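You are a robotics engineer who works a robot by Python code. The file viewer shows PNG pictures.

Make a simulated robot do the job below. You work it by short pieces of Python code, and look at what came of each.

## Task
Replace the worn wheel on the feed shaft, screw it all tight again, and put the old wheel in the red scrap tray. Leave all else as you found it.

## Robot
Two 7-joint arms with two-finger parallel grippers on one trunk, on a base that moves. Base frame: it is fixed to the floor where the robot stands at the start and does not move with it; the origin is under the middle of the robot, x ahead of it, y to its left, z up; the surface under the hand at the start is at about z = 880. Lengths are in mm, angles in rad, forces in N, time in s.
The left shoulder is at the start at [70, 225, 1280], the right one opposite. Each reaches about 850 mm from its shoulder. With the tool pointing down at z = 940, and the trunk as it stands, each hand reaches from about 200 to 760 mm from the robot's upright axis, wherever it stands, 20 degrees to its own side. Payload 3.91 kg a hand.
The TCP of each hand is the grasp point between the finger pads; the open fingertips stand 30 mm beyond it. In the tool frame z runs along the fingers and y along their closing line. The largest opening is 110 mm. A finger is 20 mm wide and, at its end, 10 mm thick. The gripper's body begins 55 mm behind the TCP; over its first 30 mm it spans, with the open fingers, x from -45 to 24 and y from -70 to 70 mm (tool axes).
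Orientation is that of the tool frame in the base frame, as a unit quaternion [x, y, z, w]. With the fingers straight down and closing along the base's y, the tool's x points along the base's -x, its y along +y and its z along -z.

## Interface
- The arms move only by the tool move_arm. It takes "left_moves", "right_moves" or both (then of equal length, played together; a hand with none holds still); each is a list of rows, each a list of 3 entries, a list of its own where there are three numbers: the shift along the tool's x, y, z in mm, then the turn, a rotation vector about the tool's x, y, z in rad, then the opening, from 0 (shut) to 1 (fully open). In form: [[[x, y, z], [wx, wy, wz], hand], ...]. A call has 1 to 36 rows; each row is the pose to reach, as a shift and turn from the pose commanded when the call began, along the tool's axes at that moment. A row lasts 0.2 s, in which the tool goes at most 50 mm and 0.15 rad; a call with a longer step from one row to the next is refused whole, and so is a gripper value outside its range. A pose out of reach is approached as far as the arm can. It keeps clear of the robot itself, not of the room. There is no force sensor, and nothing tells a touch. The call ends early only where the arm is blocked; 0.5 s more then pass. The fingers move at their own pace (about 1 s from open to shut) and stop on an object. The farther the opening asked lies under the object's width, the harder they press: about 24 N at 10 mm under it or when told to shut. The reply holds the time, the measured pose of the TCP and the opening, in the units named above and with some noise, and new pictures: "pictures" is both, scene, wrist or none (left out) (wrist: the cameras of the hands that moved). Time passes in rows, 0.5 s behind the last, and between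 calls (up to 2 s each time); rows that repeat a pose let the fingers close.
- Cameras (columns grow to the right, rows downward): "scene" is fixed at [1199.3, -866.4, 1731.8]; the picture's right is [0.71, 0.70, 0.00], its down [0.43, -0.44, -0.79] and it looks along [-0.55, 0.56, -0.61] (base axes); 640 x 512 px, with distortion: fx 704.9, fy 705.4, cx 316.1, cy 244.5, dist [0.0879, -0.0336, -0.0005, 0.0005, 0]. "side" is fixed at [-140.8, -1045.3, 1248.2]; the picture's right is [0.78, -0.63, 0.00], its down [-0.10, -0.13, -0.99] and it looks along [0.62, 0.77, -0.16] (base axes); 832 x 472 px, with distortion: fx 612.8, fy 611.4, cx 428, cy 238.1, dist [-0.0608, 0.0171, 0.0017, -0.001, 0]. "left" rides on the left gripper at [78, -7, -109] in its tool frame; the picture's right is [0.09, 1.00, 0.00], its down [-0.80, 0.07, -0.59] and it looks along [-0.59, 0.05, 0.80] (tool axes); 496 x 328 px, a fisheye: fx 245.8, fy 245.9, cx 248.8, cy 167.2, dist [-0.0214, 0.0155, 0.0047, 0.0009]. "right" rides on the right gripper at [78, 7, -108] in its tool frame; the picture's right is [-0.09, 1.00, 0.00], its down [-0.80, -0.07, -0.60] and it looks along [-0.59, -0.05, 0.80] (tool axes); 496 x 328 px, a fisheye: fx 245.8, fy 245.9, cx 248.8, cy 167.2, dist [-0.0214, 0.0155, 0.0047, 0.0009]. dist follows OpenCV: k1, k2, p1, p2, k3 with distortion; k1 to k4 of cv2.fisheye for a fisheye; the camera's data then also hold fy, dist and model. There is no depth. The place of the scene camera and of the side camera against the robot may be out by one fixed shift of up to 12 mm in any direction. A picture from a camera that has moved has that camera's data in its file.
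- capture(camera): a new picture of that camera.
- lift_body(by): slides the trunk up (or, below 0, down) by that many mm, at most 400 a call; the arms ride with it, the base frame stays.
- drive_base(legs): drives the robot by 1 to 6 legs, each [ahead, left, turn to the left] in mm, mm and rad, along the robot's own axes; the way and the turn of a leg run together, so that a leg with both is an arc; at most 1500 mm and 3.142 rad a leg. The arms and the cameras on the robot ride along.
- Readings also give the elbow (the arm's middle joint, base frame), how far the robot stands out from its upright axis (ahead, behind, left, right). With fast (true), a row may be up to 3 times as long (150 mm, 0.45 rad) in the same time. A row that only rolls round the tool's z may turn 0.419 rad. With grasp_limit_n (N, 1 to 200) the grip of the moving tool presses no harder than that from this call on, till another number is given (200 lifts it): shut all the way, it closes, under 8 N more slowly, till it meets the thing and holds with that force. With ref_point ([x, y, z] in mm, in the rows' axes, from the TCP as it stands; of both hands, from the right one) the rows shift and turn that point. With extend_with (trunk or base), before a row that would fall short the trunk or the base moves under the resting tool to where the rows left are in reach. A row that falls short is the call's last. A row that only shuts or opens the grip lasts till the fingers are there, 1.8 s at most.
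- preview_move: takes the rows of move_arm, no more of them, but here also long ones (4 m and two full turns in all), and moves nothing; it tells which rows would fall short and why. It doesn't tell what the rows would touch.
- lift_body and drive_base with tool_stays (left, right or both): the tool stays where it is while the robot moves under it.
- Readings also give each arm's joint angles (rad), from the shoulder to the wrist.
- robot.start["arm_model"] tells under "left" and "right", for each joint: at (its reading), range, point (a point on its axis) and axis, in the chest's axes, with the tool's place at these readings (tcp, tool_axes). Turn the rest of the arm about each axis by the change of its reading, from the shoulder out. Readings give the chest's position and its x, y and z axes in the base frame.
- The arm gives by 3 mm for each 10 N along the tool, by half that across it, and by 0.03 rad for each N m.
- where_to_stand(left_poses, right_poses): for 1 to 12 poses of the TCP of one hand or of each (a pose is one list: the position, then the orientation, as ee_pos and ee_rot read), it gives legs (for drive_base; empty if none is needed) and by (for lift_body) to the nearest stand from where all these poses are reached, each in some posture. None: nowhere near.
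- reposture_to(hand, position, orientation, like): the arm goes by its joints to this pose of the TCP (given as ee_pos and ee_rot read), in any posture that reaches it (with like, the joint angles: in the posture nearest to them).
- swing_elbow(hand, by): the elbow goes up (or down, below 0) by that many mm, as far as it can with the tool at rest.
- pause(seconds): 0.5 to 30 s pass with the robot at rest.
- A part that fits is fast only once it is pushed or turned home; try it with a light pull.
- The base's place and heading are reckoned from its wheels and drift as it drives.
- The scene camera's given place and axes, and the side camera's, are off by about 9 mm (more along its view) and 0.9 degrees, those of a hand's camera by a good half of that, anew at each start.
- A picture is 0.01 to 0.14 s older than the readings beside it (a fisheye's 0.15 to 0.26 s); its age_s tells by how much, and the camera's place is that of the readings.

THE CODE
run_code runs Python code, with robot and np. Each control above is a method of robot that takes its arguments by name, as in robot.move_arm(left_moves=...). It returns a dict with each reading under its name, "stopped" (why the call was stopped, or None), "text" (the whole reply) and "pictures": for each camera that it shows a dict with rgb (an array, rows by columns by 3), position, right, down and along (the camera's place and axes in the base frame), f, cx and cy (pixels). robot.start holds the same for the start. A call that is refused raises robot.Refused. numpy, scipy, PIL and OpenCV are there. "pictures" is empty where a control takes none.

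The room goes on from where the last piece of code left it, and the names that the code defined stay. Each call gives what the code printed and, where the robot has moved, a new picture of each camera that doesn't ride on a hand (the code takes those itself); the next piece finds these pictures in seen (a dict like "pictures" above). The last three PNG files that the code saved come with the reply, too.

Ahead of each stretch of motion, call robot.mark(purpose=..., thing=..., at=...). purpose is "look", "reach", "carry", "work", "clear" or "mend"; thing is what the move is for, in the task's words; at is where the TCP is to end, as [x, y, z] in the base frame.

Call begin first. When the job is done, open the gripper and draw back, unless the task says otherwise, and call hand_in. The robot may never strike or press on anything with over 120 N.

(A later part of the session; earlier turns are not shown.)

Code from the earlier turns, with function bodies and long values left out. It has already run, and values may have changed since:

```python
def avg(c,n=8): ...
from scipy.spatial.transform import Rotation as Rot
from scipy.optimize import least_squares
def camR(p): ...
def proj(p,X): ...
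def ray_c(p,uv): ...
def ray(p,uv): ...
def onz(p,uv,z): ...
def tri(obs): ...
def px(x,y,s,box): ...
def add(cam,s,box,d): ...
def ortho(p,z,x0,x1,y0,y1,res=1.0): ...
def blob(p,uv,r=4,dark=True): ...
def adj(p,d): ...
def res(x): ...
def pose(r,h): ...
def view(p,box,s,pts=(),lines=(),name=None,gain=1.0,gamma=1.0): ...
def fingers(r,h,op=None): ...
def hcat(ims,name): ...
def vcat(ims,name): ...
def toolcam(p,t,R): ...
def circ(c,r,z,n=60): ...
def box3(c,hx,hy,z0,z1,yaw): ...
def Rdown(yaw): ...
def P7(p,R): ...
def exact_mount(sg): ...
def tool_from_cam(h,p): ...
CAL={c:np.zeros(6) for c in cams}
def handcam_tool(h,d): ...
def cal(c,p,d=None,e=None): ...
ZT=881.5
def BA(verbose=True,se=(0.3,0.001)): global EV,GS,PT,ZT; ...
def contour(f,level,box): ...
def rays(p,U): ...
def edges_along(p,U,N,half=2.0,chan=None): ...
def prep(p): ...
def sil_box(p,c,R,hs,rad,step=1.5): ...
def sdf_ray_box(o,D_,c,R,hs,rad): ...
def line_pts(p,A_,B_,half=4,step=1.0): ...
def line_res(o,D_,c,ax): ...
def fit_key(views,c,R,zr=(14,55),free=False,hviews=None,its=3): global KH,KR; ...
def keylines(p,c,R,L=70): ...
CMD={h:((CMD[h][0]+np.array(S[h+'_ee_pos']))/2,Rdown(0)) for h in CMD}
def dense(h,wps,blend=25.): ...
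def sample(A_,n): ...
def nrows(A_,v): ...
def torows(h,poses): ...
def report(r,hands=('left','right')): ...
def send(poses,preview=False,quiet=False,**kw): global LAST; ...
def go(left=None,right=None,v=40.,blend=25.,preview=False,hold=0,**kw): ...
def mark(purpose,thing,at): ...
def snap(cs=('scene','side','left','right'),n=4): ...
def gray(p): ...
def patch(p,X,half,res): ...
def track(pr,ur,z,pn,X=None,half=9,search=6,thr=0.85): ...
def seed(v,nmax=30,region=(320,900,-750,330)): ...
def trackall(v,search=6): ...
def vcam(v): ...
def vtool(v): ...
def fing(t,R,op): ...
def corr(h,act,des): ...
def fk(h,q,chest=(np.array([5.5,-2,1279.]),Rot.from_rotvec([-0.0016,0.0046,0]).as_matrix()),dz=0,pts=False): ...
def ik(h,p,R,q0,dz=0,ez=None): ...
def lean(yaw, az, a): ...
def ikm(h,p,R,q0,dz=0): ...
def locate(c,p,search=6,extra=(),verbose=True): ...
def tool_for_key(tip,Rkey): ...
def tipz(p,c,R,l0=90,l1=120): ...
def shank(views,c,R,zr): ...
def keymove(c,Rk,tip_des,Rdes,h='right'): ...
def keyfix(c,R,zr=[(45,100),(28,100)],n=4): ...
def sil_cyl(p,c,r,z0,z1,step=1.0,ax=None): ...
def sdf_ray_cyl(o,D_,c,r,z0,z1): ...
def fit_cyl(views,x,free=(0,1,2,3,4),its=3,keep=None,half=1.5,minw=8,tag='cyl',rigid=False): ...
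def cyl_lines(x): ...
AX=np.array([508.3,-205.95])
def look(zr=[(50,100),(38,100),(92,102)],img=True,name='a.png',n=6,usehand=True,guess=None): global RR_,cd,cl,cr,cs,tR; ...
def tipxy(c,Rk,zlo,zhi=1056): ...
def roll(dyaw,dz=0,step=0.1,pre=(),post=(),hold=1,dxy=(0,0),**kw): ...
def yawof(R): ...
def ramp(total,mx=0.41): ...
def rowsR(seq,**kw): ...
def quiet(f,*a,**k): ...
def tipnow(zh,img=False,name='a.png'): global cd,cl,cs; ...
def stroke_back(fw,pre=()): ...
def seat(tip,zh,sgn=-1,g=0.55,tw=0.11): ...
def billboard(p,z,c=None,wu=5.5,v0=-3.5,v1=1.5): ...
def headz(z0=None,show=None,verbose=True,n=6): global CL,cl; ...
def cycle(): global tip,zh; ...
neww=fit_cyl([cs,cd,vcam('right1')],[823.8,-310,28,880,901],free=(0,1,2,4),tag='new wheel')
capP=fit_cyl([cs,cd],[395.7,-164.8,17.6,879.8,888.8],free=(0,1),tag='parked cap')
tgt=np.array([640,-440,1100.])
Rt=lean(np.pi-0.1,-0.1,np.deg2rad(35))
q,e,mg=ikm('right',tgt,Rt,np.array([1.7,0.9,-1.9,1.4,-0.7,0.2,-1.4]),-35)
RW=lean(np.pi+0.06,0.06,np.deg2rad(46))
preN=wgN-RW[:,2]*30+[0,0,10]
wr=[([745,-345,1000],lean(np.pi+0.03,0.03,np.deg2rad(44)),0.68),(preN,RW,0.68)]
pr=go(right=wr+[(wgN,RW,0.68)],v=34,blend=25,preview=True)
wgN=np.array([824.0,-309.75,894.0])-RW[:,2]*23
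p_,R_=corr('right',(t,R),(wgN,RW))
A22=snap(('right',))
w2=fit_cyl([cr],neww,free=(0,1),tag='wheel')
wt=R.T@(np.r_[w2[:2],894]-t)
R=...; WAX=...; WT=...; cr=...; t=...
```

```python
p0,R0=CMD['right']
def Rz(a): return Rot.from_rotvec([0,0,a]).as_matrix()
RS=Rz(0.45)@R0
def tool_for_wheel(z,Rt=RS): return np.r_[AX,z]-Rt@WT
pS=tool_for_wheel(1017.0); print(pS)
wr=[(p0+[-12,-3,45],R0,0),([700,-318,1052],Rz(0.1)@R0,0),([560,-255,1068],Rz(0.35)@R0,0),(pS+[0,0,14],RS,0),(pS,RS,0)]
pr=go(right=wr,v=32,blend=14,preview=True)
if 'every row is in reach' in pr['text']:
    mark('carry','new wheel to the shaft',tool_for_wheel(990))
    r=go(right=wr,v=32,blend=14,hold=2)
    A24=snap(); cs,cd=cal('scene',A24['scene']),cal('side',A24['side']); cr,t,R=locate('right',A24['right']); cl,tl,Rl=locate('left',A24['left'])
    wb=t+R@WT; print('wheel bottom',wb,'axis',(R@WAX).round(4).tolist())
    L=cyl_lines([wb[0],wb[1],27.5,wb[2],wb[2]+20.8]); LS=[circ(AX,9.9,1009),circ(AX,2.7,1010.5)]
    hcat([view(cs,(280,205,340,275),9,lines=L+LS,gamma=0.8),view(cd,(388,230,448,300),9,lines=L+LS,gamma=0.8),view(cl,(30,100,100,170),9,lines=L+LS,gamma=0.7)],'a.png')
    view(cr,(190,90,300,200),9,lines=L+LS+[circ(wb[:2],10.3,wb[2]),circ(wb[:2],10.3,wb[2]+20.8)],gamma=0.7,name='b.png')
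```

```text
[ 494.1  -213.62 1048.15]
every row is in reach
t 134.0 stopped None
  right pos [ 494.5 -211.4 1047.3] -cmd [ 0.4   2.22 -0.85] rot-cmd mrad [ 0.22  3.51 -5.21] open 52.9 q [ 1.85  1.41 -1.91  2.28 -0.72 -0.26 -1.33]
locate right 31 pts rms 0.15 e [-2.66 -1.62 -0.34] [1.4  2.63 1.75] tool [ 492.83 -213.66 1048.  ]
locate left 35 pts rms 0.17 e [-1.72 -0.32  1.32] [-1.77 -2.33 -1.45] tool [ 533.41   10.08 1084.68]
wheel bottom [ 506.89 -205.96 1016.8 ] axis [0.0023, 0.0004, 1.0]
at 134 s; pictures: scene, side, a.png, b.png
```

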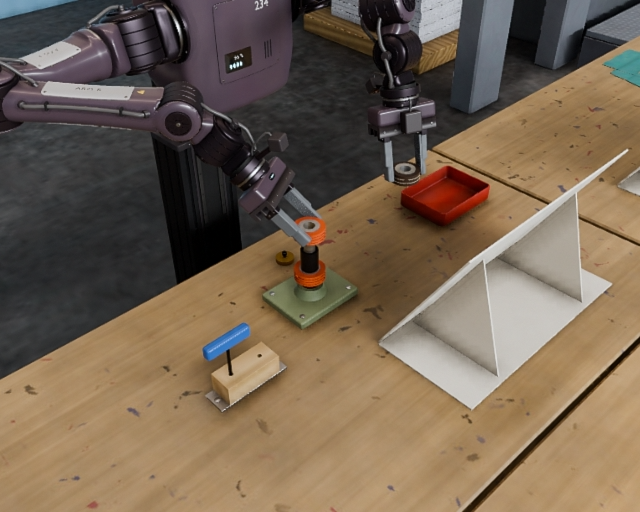

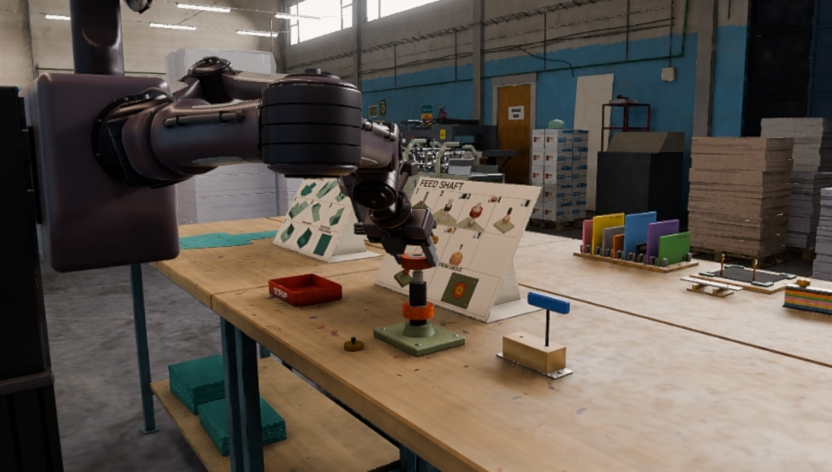

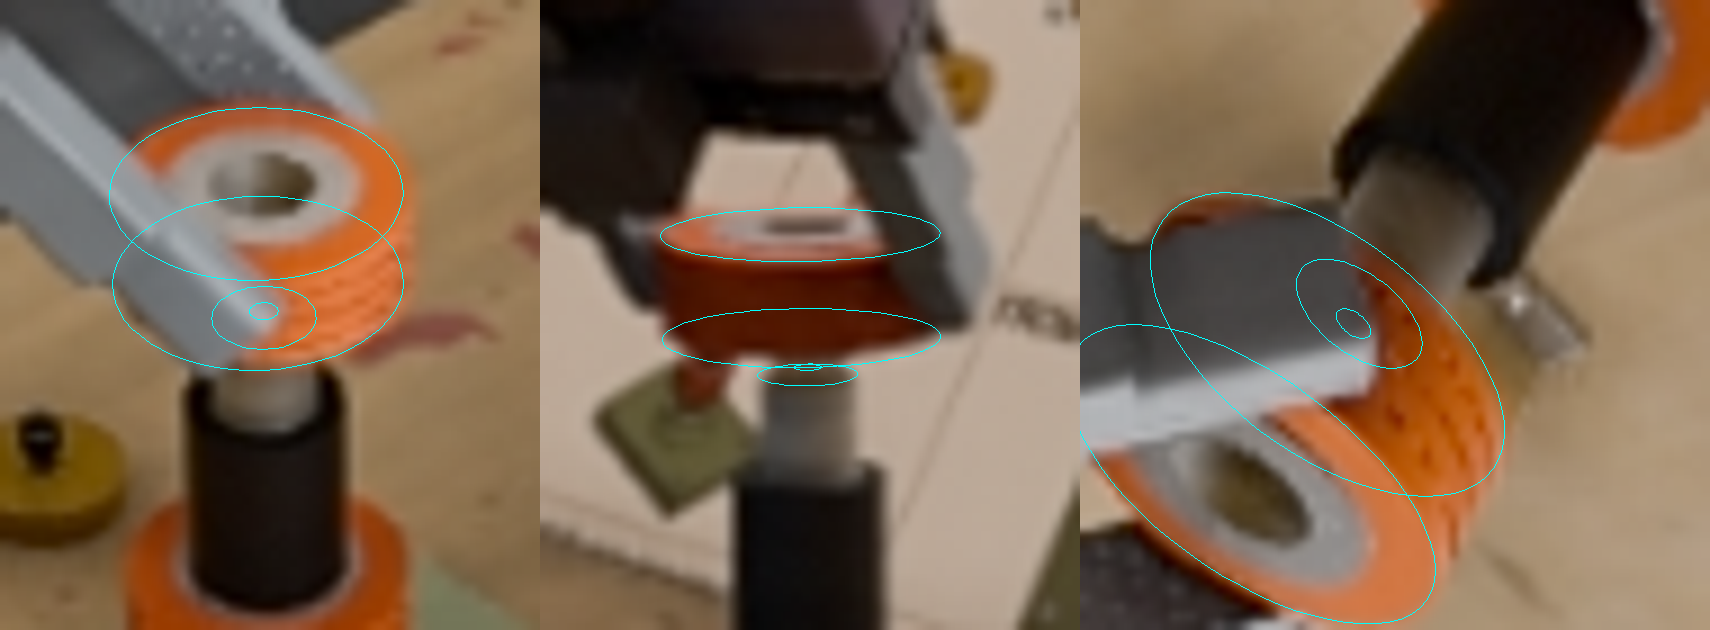

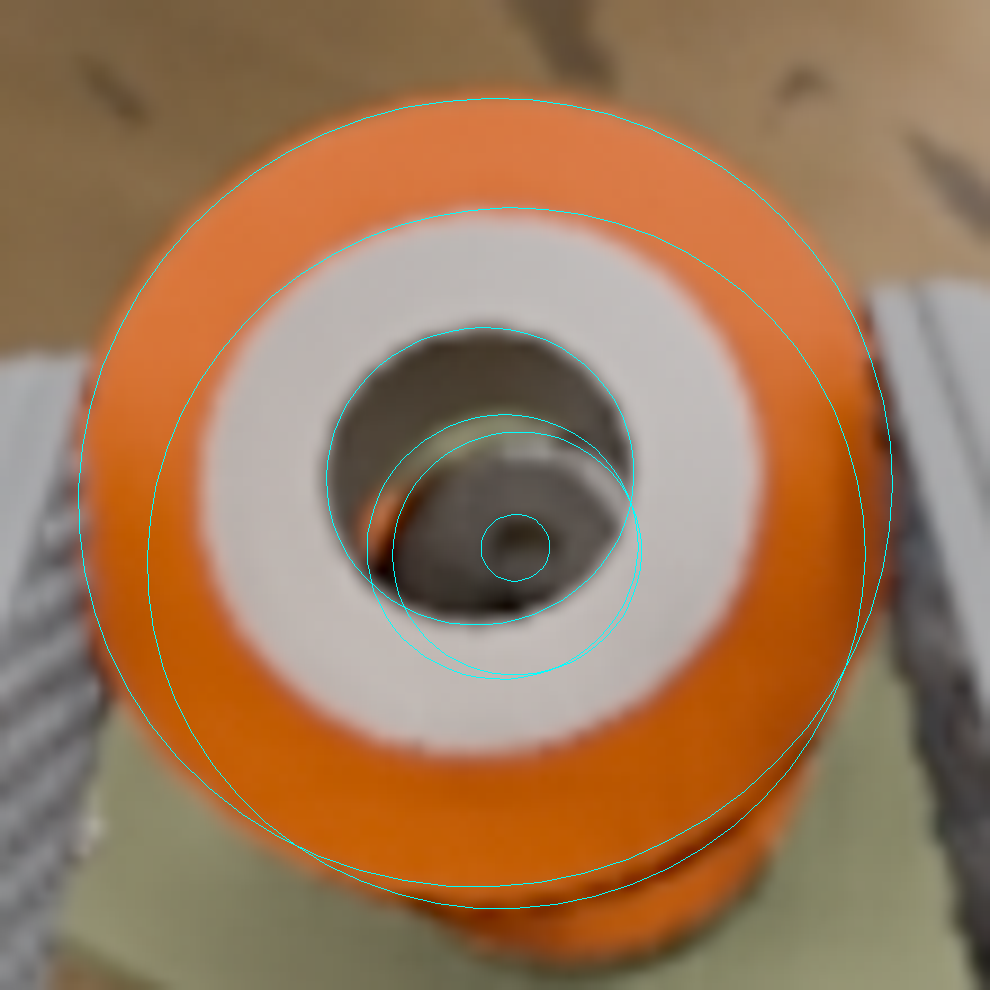

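```python
def fit_circ(views,x,free=(0,1),half=1.5,its=3,keep=None,tag='circle',minw=10):
    x=np.array(x,float); free=list(free)   # x,y,r,z
    for it in range(its):
        data=[]
        for i,p in enumerate(views):
            prep(p); n=int(max(24,2*np.pi*x[2]*p['f']/np.linalg.norm(np.r_[x[:2],x[3]]-p['position']))); Q=circ(x[:2],x[2],x[3],n+1)[:-1]; U=proj(p,Q)
            T_=np.roll(U,-1,0)-np.roll(U,1,0); T_/=np.linalg.norm(T_,axis=1)[:,None]; N=np.c_[T_[:,1],-T_[:,0]]
            m=np.ones(n,bool) if keep is None else keep(i,U,Q); U,N,Q=U[m],N[m],Q[m]
            o,w=edges_along(p,U,N,half=half+(0.7 if it==0 else 0)); ok=np.isfinite(o)&(w>minw); data.append((p,(U+N*o[:,None])[ok],N[ok],(Q[ok,:2]-x[:2])/x[2]))
        def res(d,split=False):
            y=x.copy(); y[free]+=d; r=[((proj(p,np.c_[y[:2]+e*y[2],np.full(len(e),y[3])])-U)*N).sum(1)/0.25 for p,U,N,e in data]
            return r if split else np.concatenate(r+[d/20])
        s=least_squares(res,np.zeros(len(free)),loss='cauchy'); rr=res(s.x,True); x[free]+=s.x
    print(tag,x,[(len(a),round(float(np.median(np.abs(a))),2)) for a in rr]); return x
hub=fit_circ([cs,cd],[wb[0]+0.8,wb[1],18.3,wb[2]+20.8],free=(0,1,2,3),tag='hub fixed cams')
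wf=fit_cyl([cs,cd],[wb[0]+0.8,wb[1],27.5,wb[2],wb[2]+20.8],free=(0,1,4),rigid=True,tag='wheel fixed cams')
bo=fit_circ([cr],[wb[0],wb[1],10.3,wb[2]+20.8],free=(0,1,2),tag='bore hand cam')
hb=fit_circ([cr],[wb[0],wb[1],18.3,wb[2]+20.8],free=(0,1,2),tag='hub hand cam')
```

```text
hub fixed cams [ 503.61 -201.54   18.6  1035.19] [(65, 0.45), (51, 2.01)]
wheel fixed cams [ 507.87 -205.42   27.5  1018.19 1038.99] [(89, 0.09, 0.56), (67, -0.29, 1.0)]
bore hand cam [ 506.88 -205.82   10.27 1037.6 ] [(107, 0.32)]
hub hand cam [ 506.86 -205.79   18.78 1037.6 ] [(196, 0.28)]
at 134 s; pictures: none, as the robot has not moved
```

```python
p0,R0=CMD['right']; d=np.array([0.7,-0.35,0])
r=send({'right':[(p0+d+[0,0,-z],R0,0) for z in(1.5,4.5,7.5,10.5,13,13.5)]})
A25=snap(('scene','side')); cs,cd=cal('scene',A25['scene']),cal('side',A25['side'])
wf=fit_cyl([cs,cd],[AX[0],AX[1],27.5,1004.7,1025.5],free=(0,1,4),rigid=True,tag='wheel')
L=cyl_lines(wf)
hcat([view(cs,(280,205,340,275),9,lines=L,gamma=0.8),view(cd,(388,230,448,300),9,lines=L,gamma=0.8),view(avg('right',3),(190,90,300,200),5.7,gamma=0.7)],'a.png')
```

```text
t 135.5 stopped None
  right pos [ 495.5 -214.2 1035.1] -cmd [ 0.7  -0.23  0.45] rot-cmd mrad [ 0.88  0.97 -4.94] open 52.9 q [ 1.81  1.41 -1.93  2.26 -0.67 -0.28 -1.37]
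wheel [ 508.82 -207.32   27.5  1005.54 1026.34] [(90, 0.08, 0.34), (66, 0.1, 0.91)]
at 136 s; pictures: scene, side, a.png
```

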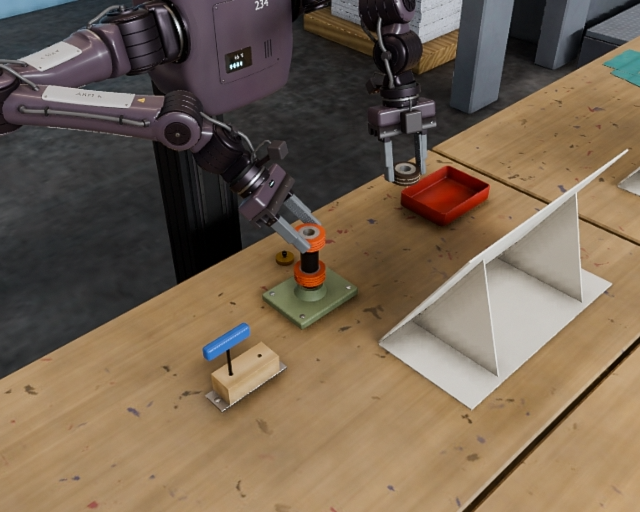

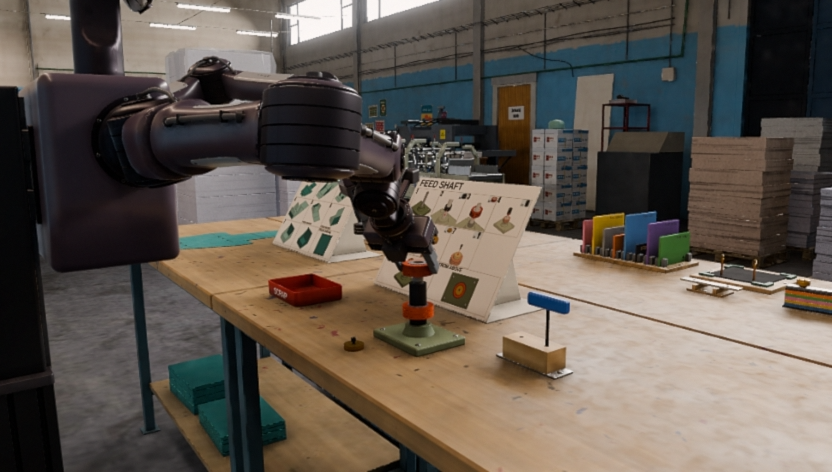

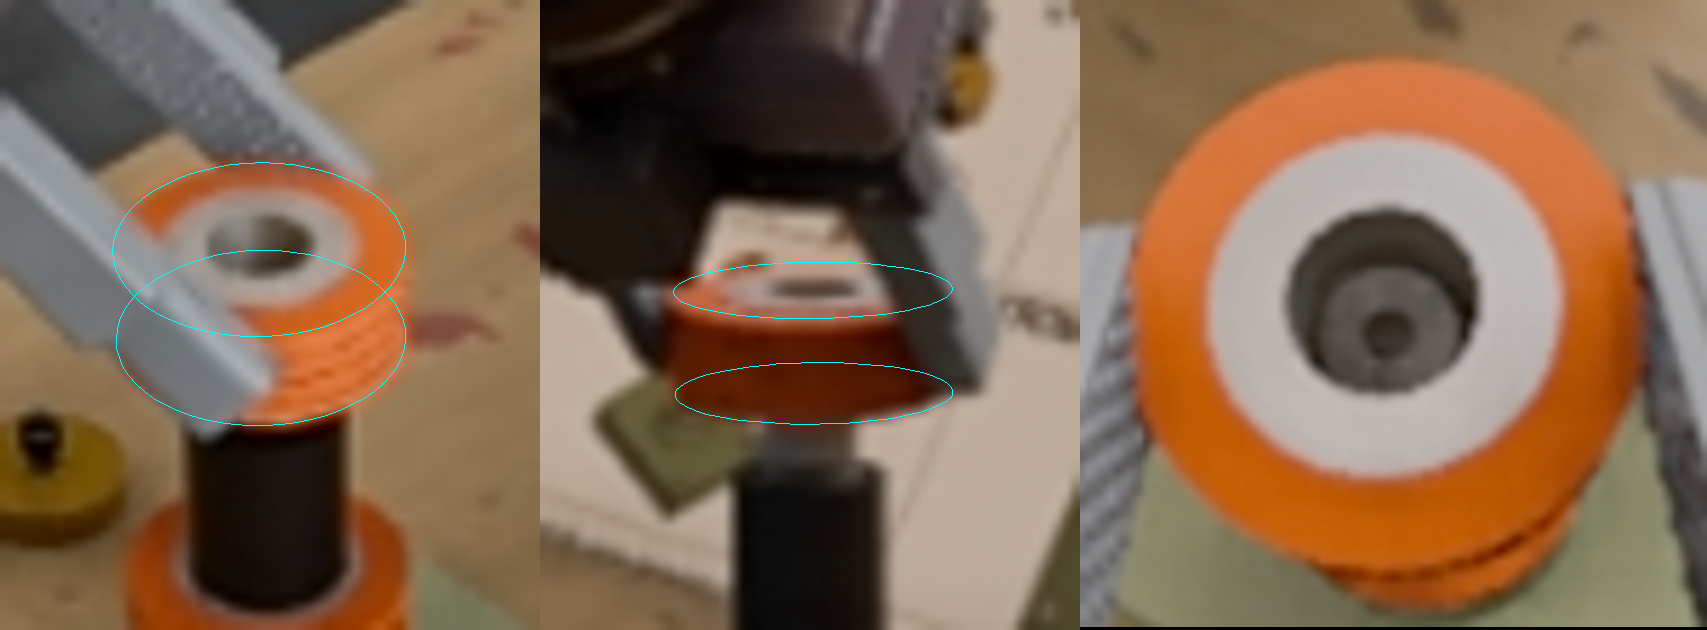

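```python
p0,R0=CMD['right']; d=np.array([-0.3,0.7,0])
r=send({'right':[(p0+d+[0,0,-z],R0,0) for z in(2,6,10,13.5,16,17.3,17.3)]})
A26=snap(); cs,cd=cal('scene',A26['scene']),cal('side',A26['side']); cr,t,R=locate('right',A26['right'])
wf=fit_cyl([cs,cd],[AX[0],AX[1],27.5,990,1010.8],free=(0,1,4),rigid=True,tag='wheel'); print('by hand',t+R@WT)
L=cyl_lines(wf)
hcat([view(cs,(280,205,340,275),9,lines=L,gamma=0.8),view(cd,(388,230,448,300),9,lines=L,gamma=0.8),view(cr,(190,90,300,200),5.7,gamma=0.9)],'a.png')
```

```text
t 137.0 stopped None
  right pos [ 495.3 -213.6 1019.1] -cmd [ 0.8  -0.33  1.75] rot-cmd mrad [ 2.66  1.43 -4.18] open 52.9 q [ 1.77  1.41 -1.95  2.25 -0.61 -0.3  -1.41]
locate right 30 pts rms 0.15 e [-1.   -1.62 -0.  ] [0.19 2.22 1.03] tool [ 493.5  -214.12 1020.15]
wheel [ 508.15 -206.57   27.5   990.31 1011.11] [(85, -0.2, 0.39), (63, 0.01, 0.81)]
by hand [ 507.69 -206.36  989.02]
at 137 s; pictures: scene, side, a.png
```

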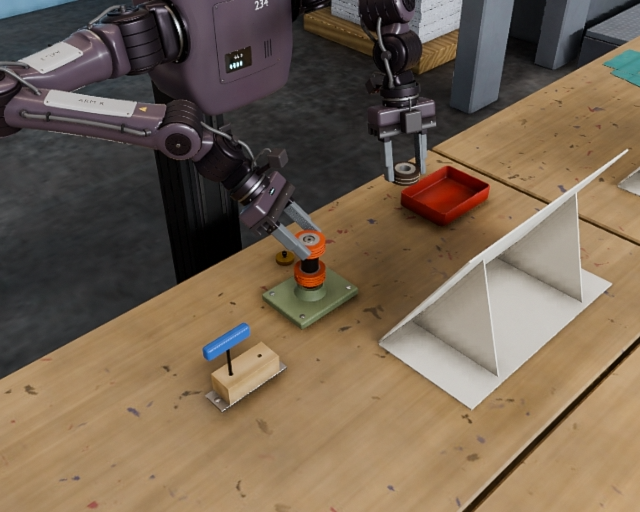

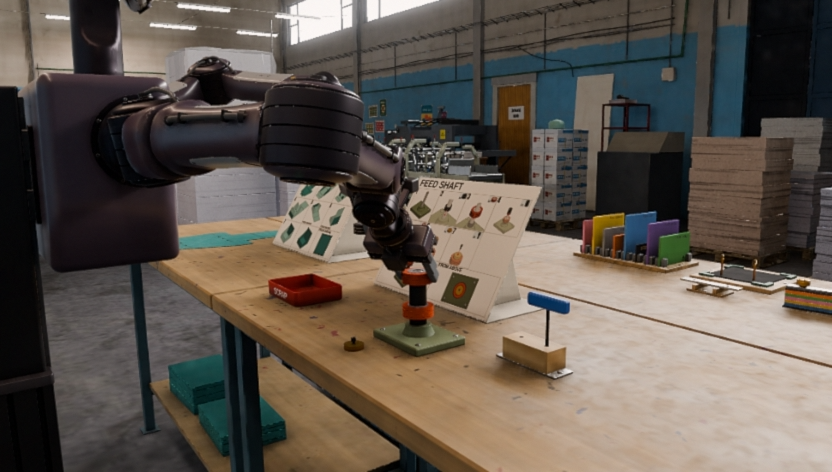

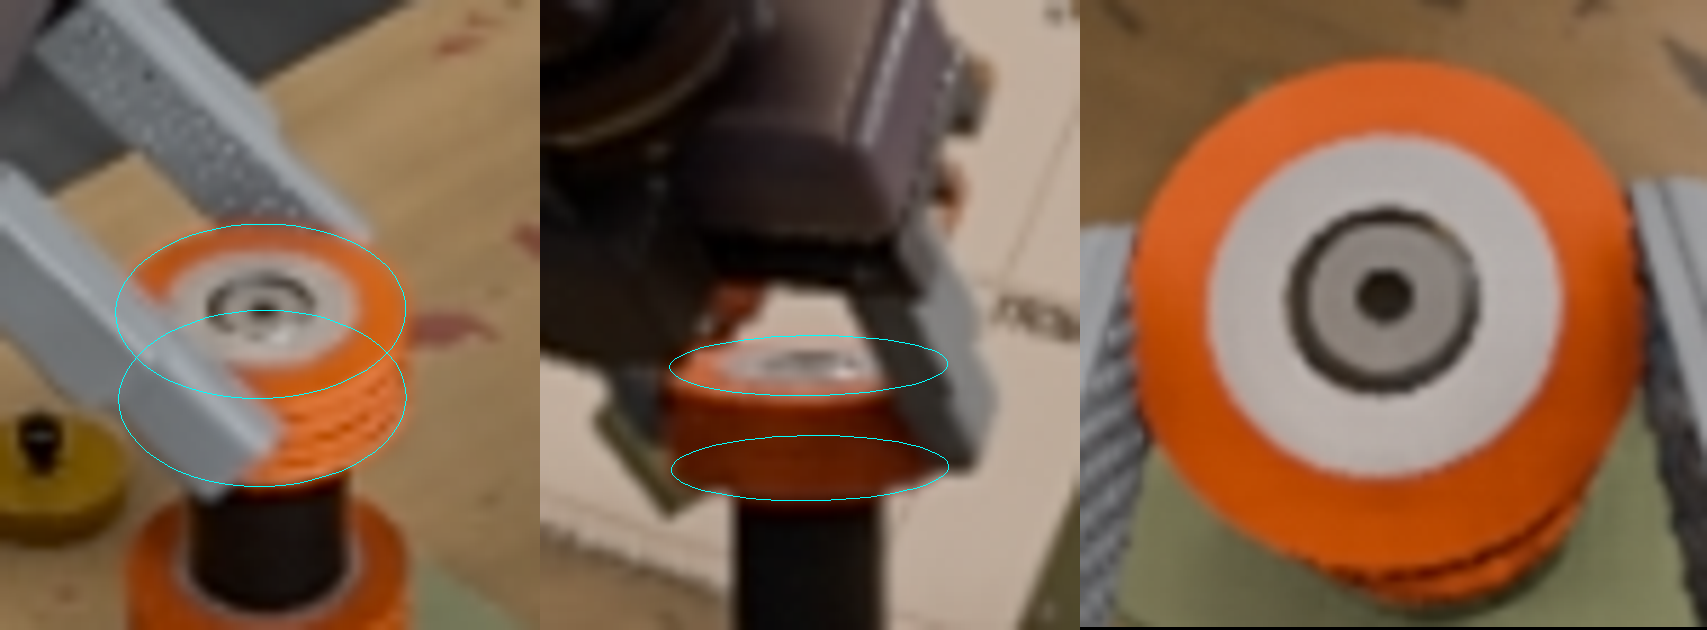

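```python
p0,R0=CMD['right']
mark('clear','new wheel',p0-R0[:,2]*28+[0,0,28])
r=send({'right':[(p0+[0,0,1],R0,0.64)]},quiet=True); p0,R0=CMD['right']
YC=np.pi/2; capT=np.array([capP[0],capP[1],ZT+1.3+30])
wr=[(p0-R0[:,2]*26+[0,0,30],R0,0.62),([425,-185,1058],lean(2.45,0.5,0.3),0.52),(capT+[2,-1,75],Rdown(YC+0.1),0.47),(capT+[0,0,28],Rdown(YC),0.47)]
pr=go(right=wr,v=36,blend=16,preview=True)
if 'every row is in reach' in pr['text']:
    mark('reach','cap with the screw',capT)
    r=go(right=wr,v=36,blend=16,hold=2)
    A27=snap(n=8); cs,cd=cal('scene',A27['scene']),cal('side',A27['side']); cr,t,R=locate('right',A27['right']); cl,tl,Rl=locate('left',A27['left'])
    c2=fit_cyl([cr],capP,free=(0,1,2),tag='cap by hand cam')
    wf=fit_cyl([cs,cd,cl],[AX[0],AX[1],27.5,990,1010.8],free=(0,1,4),rigid=True,tag='new wheel on shaft')
    hole=fit_circ([cl],[AX[0],AX[1],2.9,1010.5],free=(0,1),tag='thread hole (left)',half=1.0); print('hole by scene',onz(cs,blob(cs,proj(cs,np.r_[AX,1010.5])[0],2),1010.5))
    view(cr,(0,0,496,328),3,lines=cyl_lines(c2)+fing(t,R,r['right_opening']),gamma=0.8,name='a.png')
    hcat([view(cs,(270,210,340,280),9,lines=cyl_lines(wf),gamma=0.8),view(cd,(388,240,448,310),9,lines=cyl_lines(wf),gamma=0.8),view(cl,(30,100,100,170),9,lines=cyl_lines(wf),gamma=0.7)],'b.png')
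```

```text
every row is in reach
t 142.9 stopped None
  right pos [ 397.7 -162.6  938.2] -cmd [ 0.98  2.49 -0.81] rot-cmd mrad [-0.    2.83 -0.  ] open 52.2 q [ 1.88  0.73 -2.08  2.09 -1.2   0.05  1.32]
Traceback (most recent call last):
  File "code67", line 11, in <module>
    A27=snap(n=8); cs,cd=cal('scene',A27['scene']),cal('side',A27['side']); cr,t,R=locate('right',A27['right']); cl,tl,Rl=locate('left',A27['left'])
                                                                                   ~~~~~~^^^^^^^^^^^^^^^^^^^^^^
  File "code19", line 15, in locate
    s=least_squares(lambda e:np.r_[(proj(cal(c,p,e=e),X)-U).ravel()/0.2,e[:3]/1.5,e[3:]/0.003],e,loss='soft_l1',x_scale=[1,1,1,.003,.003,.003]); e=s.x
  File "code19", line 15, in <lambda>
    s=least_squares(lambda e:np.r_[(proj(cal(c,p,e=e),X)-U).ravel()/0.2,e[:3]/1.5,e[3:]/0.003],e,loss='soft_l1',x_scale=[1,1,1,.003,.003,.003]); e=s.x
                                    ~~~~^^^^^^^^^^^^^^^^
  File "code3", line 19, in proj
    X=np.atleast_2d(np.array(X,float)); return proj_c(p,(X-p['position'])@camR(p).T)
                                                         ~^~~~~~~~~~~~~~
ValueError: operands could not be broadcast together with shapes (1,0) (3,)
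at 143 s; pictures: scene, side
```

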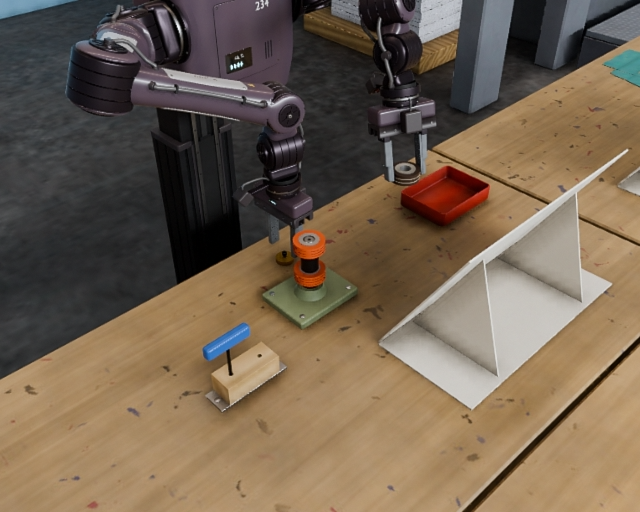

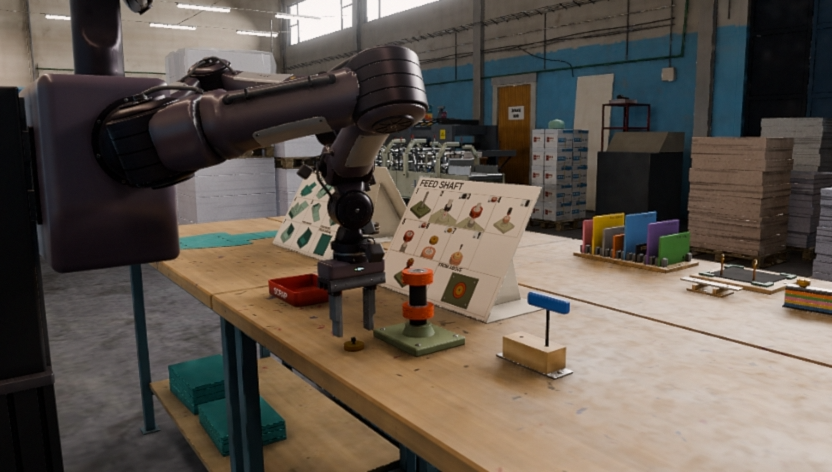

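```python
def cam_at(h,p,t,R):
    q0=handcam_tool(h,CAL[h]); q=dict(p); q['position']=t+R@q0['position']; q['right'],q['down'],q['along']=camR(q0)@R.T; return q
t=(np.array(r['right_ee_pos'])+tool_from_cam('right',A27['right'])[0])/2; R=CMD['right'][1]; print(t,tool_from_cam('right',A27['right'])[0])
cr=cam_at('right',A27['right'],t,R); cl,tl,Rl=locate('left',A27['left']); CL=cl
c2=fit_cyl([cr],capP,free=(0,1,2),tag='cap by hand cam',half=2,its=4)
wf=fit_cyl([cs,cd,cl],[AX[0],AX[1],27.5,990,1010.8],free=(0,1,4),rigid=True,tag='new wheel on shaft')
print('hole by left',onz(cl,blob(cl,proj(cl,np.r_[AX,1010.5])[0],3),1010.5),'by scene',onz(cs,blob(cs,proj(cs,np.r_[AX,1010.5])[0],2),1010.5))
view(cr,(0,0,496,328),3,lines=cyl_lines(c2)+fing(t,R,r['right_opening']),gamma=0.8,name='a.png')
F=fing(t,R,r['right_opening'])
hcat([view(cs,(260,210,330,280),9,lines=cyl_lines(wf)+F,gamma=0.8),view(cd,(320,290,390,360),9,lines=F,gamma=0.8),view(cl,(30,100,100,170),9,lines=cyl_lines(wf),gamma=0.7)],'b.png')
```

```text
[ 397.86 -162.69  938.57] [ 398.01 -162.79  938.94]
locate left 31 pts rms 0.15 e [-1.64 -0.47  0.94] [-1.26 -1.98 -1.18] tool [ 533.31   10.28 1084.44]
cap by hand cam [ 397.08 -164.09   17.78  879.8   888.8 ] [(143, -0.06, 0.42)]
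new wheel on shaft [ 507.7  -206.03   27.5   990.   1010.8 ] [(96, 0.24, 0.47), (70, -0.54, 0.84), (140, -0.11, 0.43)]
hole by left [ 508.74 -207.25 1010.5 ] by scene [ 508.03 -205.83 1010.5 ]
at 143 s; pictures: a.png, b.png
```

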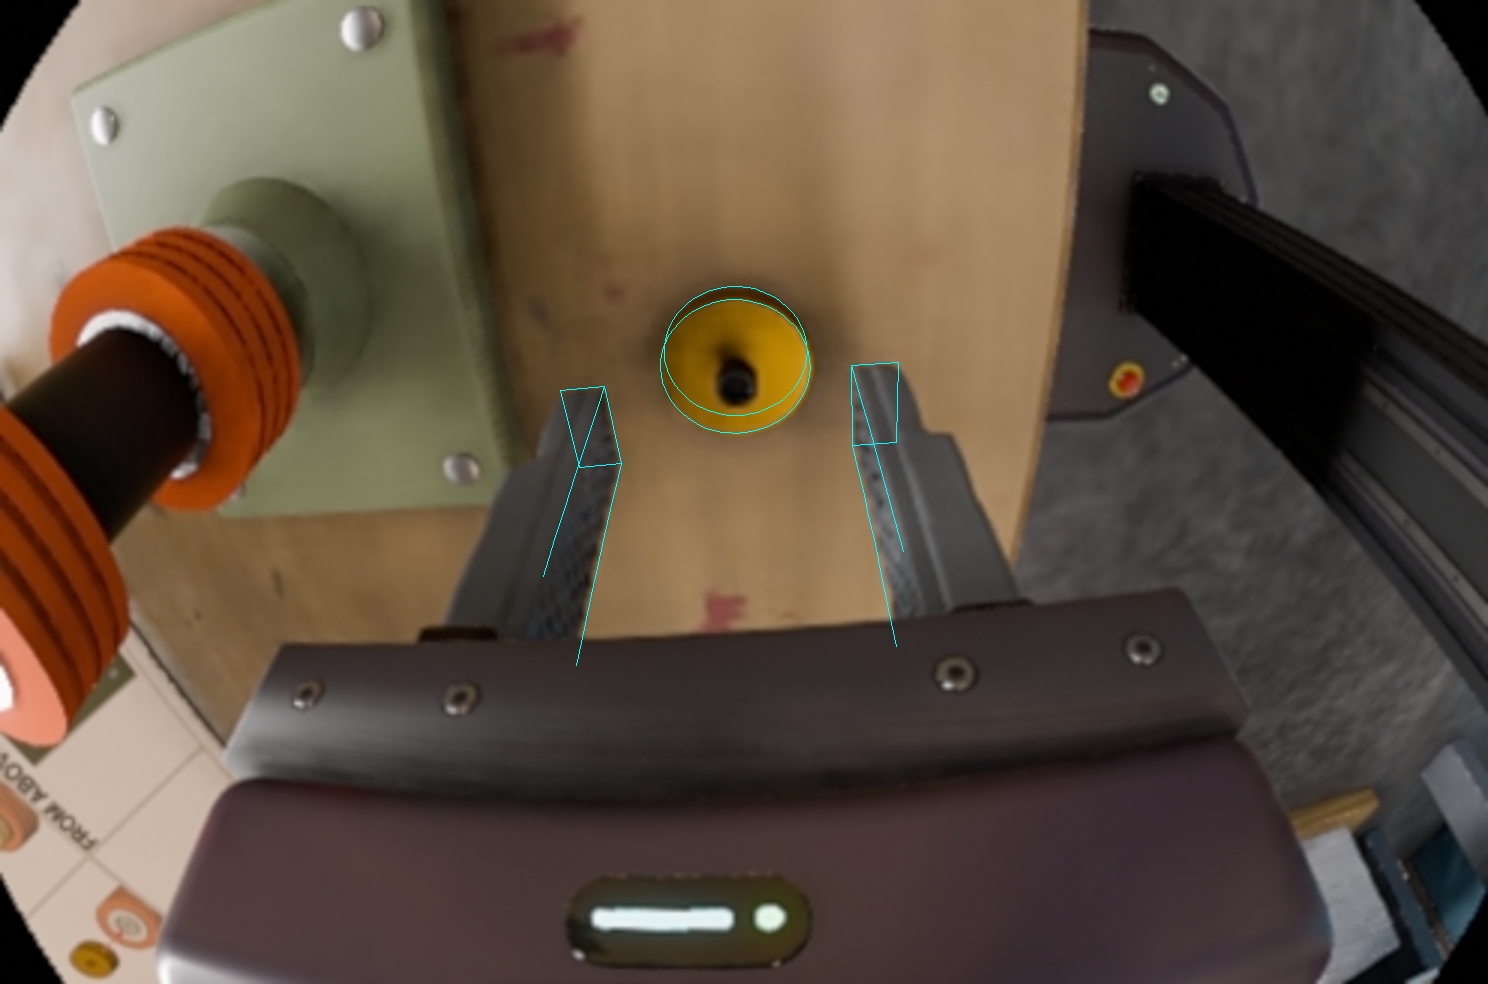

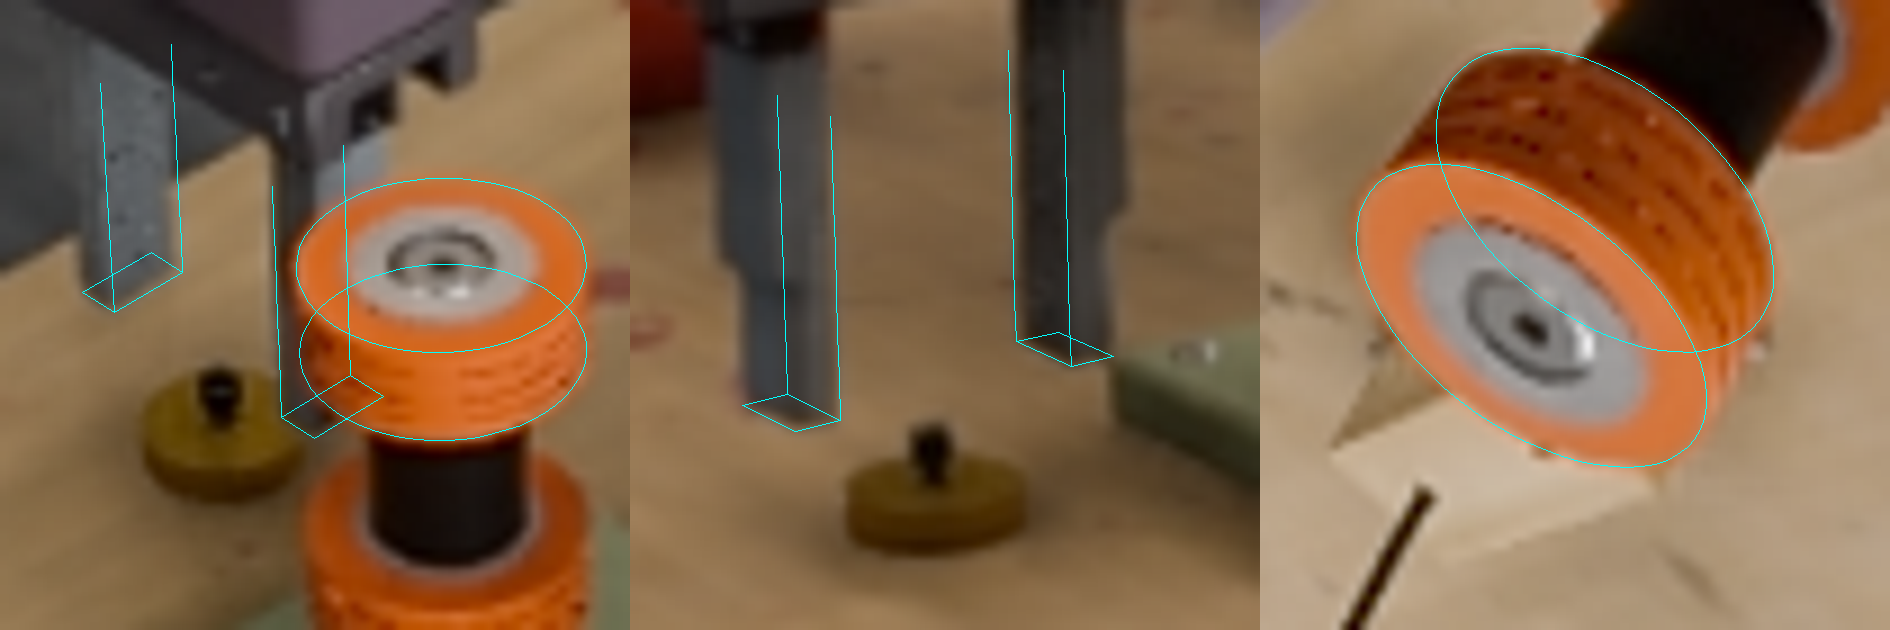

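```python
p_,R_=corr('right',(t,R),(np.array([c2[0],c2[1],911.2]),R))
r=go(right=[(p_,R_,0.41)],v=11)
p0,R0=CMD['right']
if 909.8<r['right_ee_pos'][2]<912.8:
    r=send({'right':[(p0,R0,0.0),(p0,R0,0.0)]})
    A28=snap(); t=(np.array(r['right_ee_pos'])+tool_from_cam('right',A28['right'])[0])/2; R=R0; cr=cam_at('right',A28['right'],t,R)
    c3=fit_cyl([cr],c2,free=(0,1),tag='cap gripped',keep=lambda i,U,Q:np.abs((Q[:,:2]-c2[:2])@R[:2,1])<14)
    CT=R.T@(np.r_[c3[:2],ZT]-t); print('cap bottom in tool',CT)
    hcat([view(cr,(190,90,300,200),6,lines=cyl_lines(c3),gamma=0.8),view(cal('side',A28['side']),(320,300,390,370),9,gamma=0.7)],'a.png')
```

```text
t 144.5 stopped None
  right pos [ 394.2 -167.4  912.8] -cmd [-1.74 -0.91  1.16] rot-cmd mrad [-5.66 -0.   -2.83] open 45.4 q [ 1.82  0.72 -2.11  2.07 -1.16 -0.01  1.3 ]
at 145 s; pictures: scene, side
```

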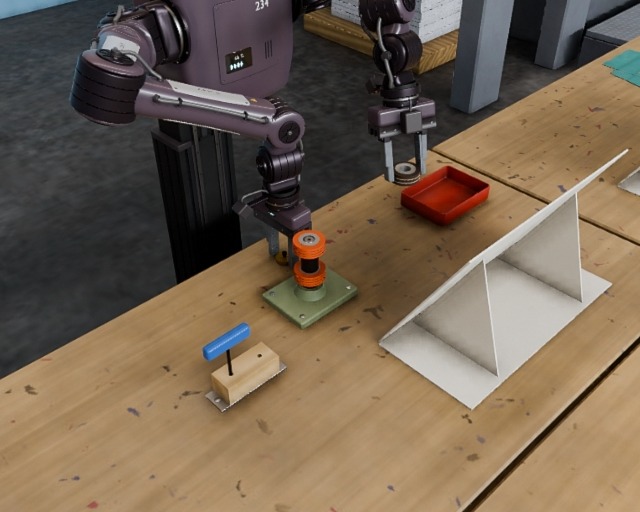

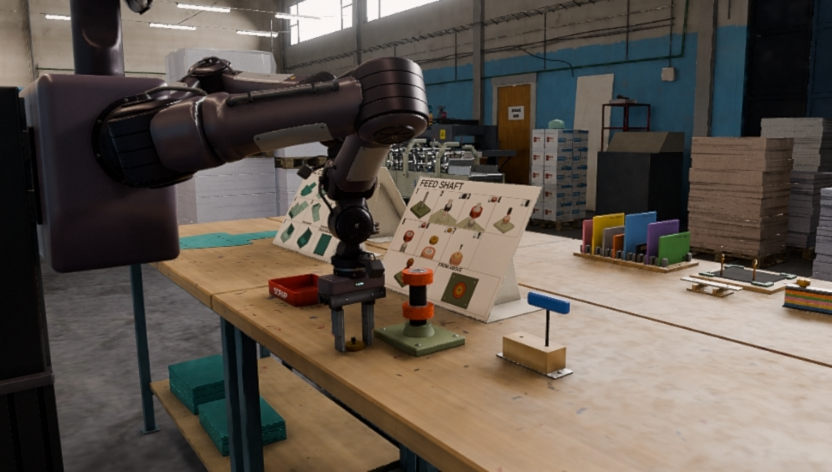

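```python
p0,R0=CMD['right']; p1=p0+[1.5,1.6,-1.2]
r=send({'right':[(p1,R0,0.41),(p1,R0,0.37),(p1,R0,0.37)]})
if np.linalg.norm(np.array(r['right_ee_pos'])-[397,-164.4,911.3])<2.6:
    r=send({'right':[(p1,R0,0.0),(p1,R0,0.0)]})
    A28=snap(); t=(np.array(r['right_ee_pos'])+tool_from_cam('right',A28['right'])[0])/2; R=R0; cr=cam_at('right',A28['right'],t,R)
    c3=fit_cyl([cr],[t[0],t[1],*c2[2:]],free=(0,1),tag='cap gripped',its=4,half=2,keep=lambda i,U,Q:np.abs((Q[:,:2]-t[:2])@R[:2,1])<14)
    CT=R.T@(np.r_[c3[:2],ZT]-t); print('cap bottom in tool',CT)
    hcat([view(cr,(190,90,300,200),6,lines=cyl_lines(c3),gamma=0.8),view(cal('side',A28['side']),(320,300,390,370),9,gamma=0.7)],'a.png')
```

```text
t 145.6 stopped None
  right pos [ 397.8 -164.4  911.9] -cmd [0.36 0.49 1.46] rot-cmd mrad [ 1.41 -1.41 -1.41] open 40.6 q [ 1.81  0.72 -2.11  2.06 -1.16 -0.01  1.29]
t 146.6 stopped None
  right pos [ 398.3 -164.4  912.1] -cmd [0.86 0.49 1.66] rot-cmd mrad [ 1.41  1.41 -1.41] open 35.1 q [ 1.81  0.72 -2.1   2.06 -1.16 -0.01  1.29]
cap gripped [ 398.44 -164.37   17.78  879.8   888.8 ] [(93, 0.67, 0.67)]
cap bottom in tool [ 0.23  0.14 32.26]
at 147 s; pictures: scene, side, a.png
```

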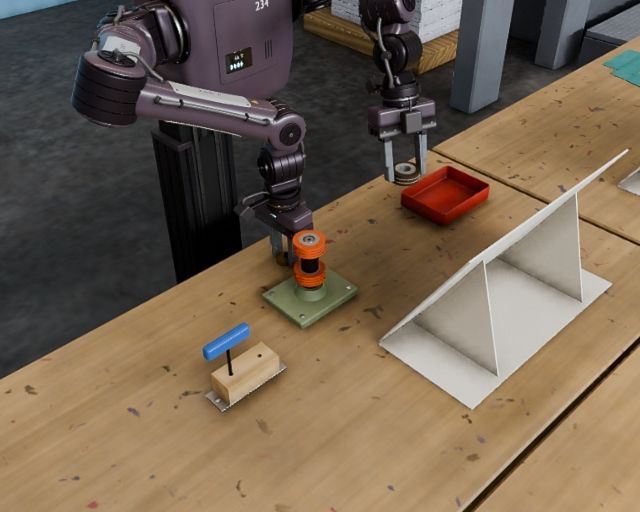

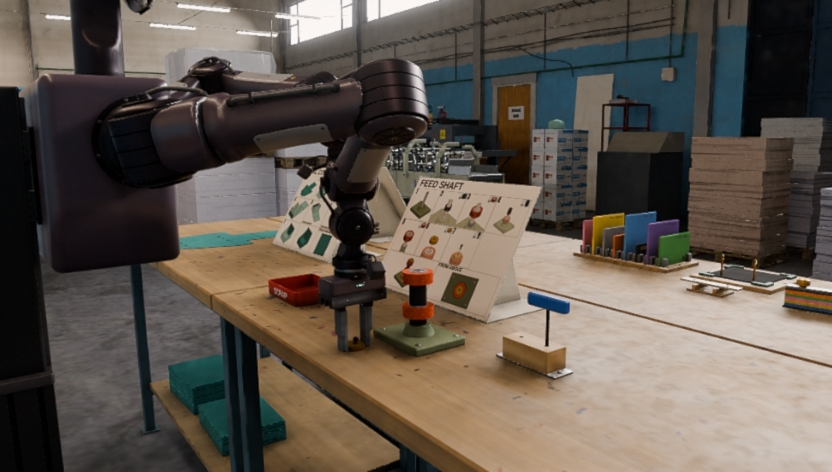

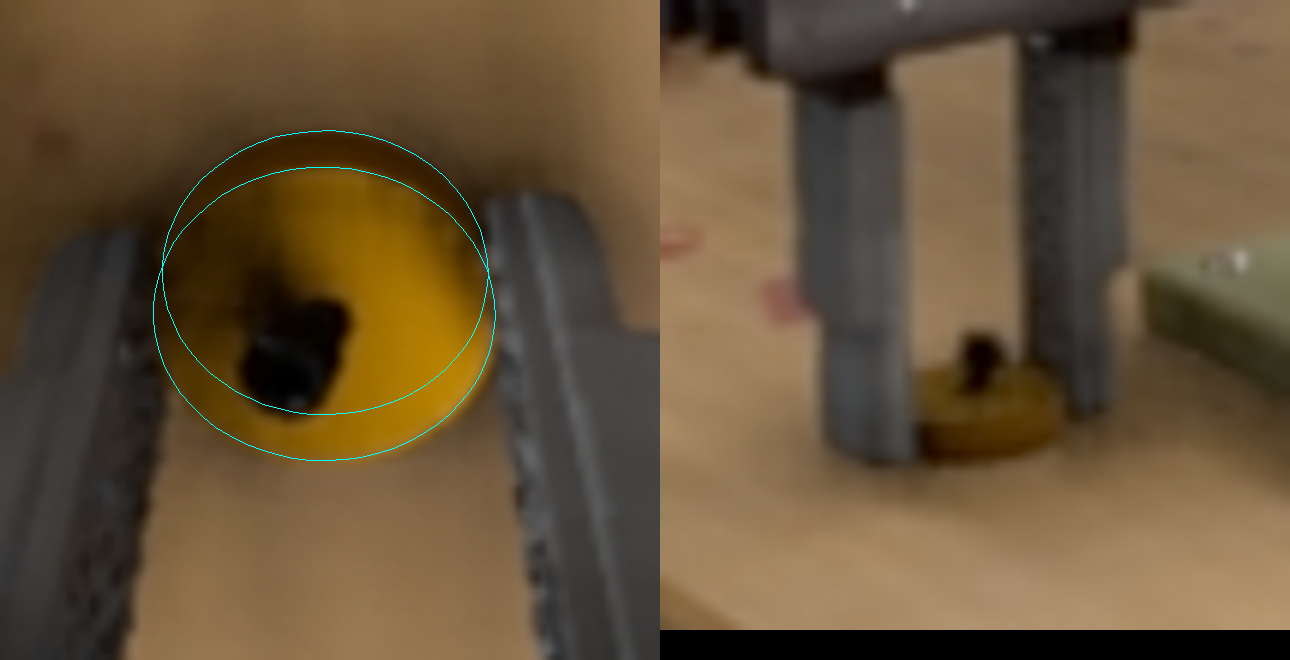

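```python
p0,R0=CMD['right']
pC=np.r_[AX,1011+9+32.2]
wr=[(p0+[0,0,110],R0,0),([425,-175,1066],R0,0),(pC+[0,0,14],R0,0),(pC,R0,0)]
pr=go(right=wr,v=30,blend=14,preview=True)
if 'every row is in reach' in pr['text']:
    mark('carry','cap with the screw',pC-[0,0,9])
    r=go(right=wr,v=30,blend=14,hold=2)
    A29=snap(n=6); cs,cd=cal('scene',A29['scene']),cal('side',A29['side']); cr,t,R=locate('right',A29['right']); cl,tl,Rl=locate('left',A29['left'])
    cb=t+R@CT; print('cap bottom',cb)
    L=cyl_lines([cb[0],cb[1],17.7,cb[2],cb[2]+9])+[circ(AX,2.9,1010.5)]
    hcat([view(cs,(284,210,334,260),12,lines=L,gamma=0.8),view(cd,(393,240,443,290),12,lines=L,gamma=0.8),view(cl,(35,112,85,162),12,lines=L,gamma=0.7)],'a.png')
    view(cr,(190,80,300,190),8,lines=L,gamma=0.8,name='b.png')
```

```text
every row is in reach
t 149.5 stopped None
  right pos [ 507.5 -208.6 1051.7] -cmd [-0.8  -2.65 -0.5 ] rot-cmd mrad [ 1.41  1.41 -1.41] open 35.1 q [ 2.2   0.62 -2.22  1.72 -1.25  0.45  1.01]
locate right 4 pts rms 0.05 e [-1.07 -1.84  0.49] [-0.15  0.99  0.22] tool [ 508.27 -207.83 1053.51]
locate left 36 pts rms 0.15 e [-1.72 -0.43  1.25] [-1.72 -2.37 -1.52] tool [ 533.32   10.16 1084.73]
cap bottom [ 508.03 -207.97 1021.25]
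at 150 s; pictures: scene, side, a.png, b.png
```

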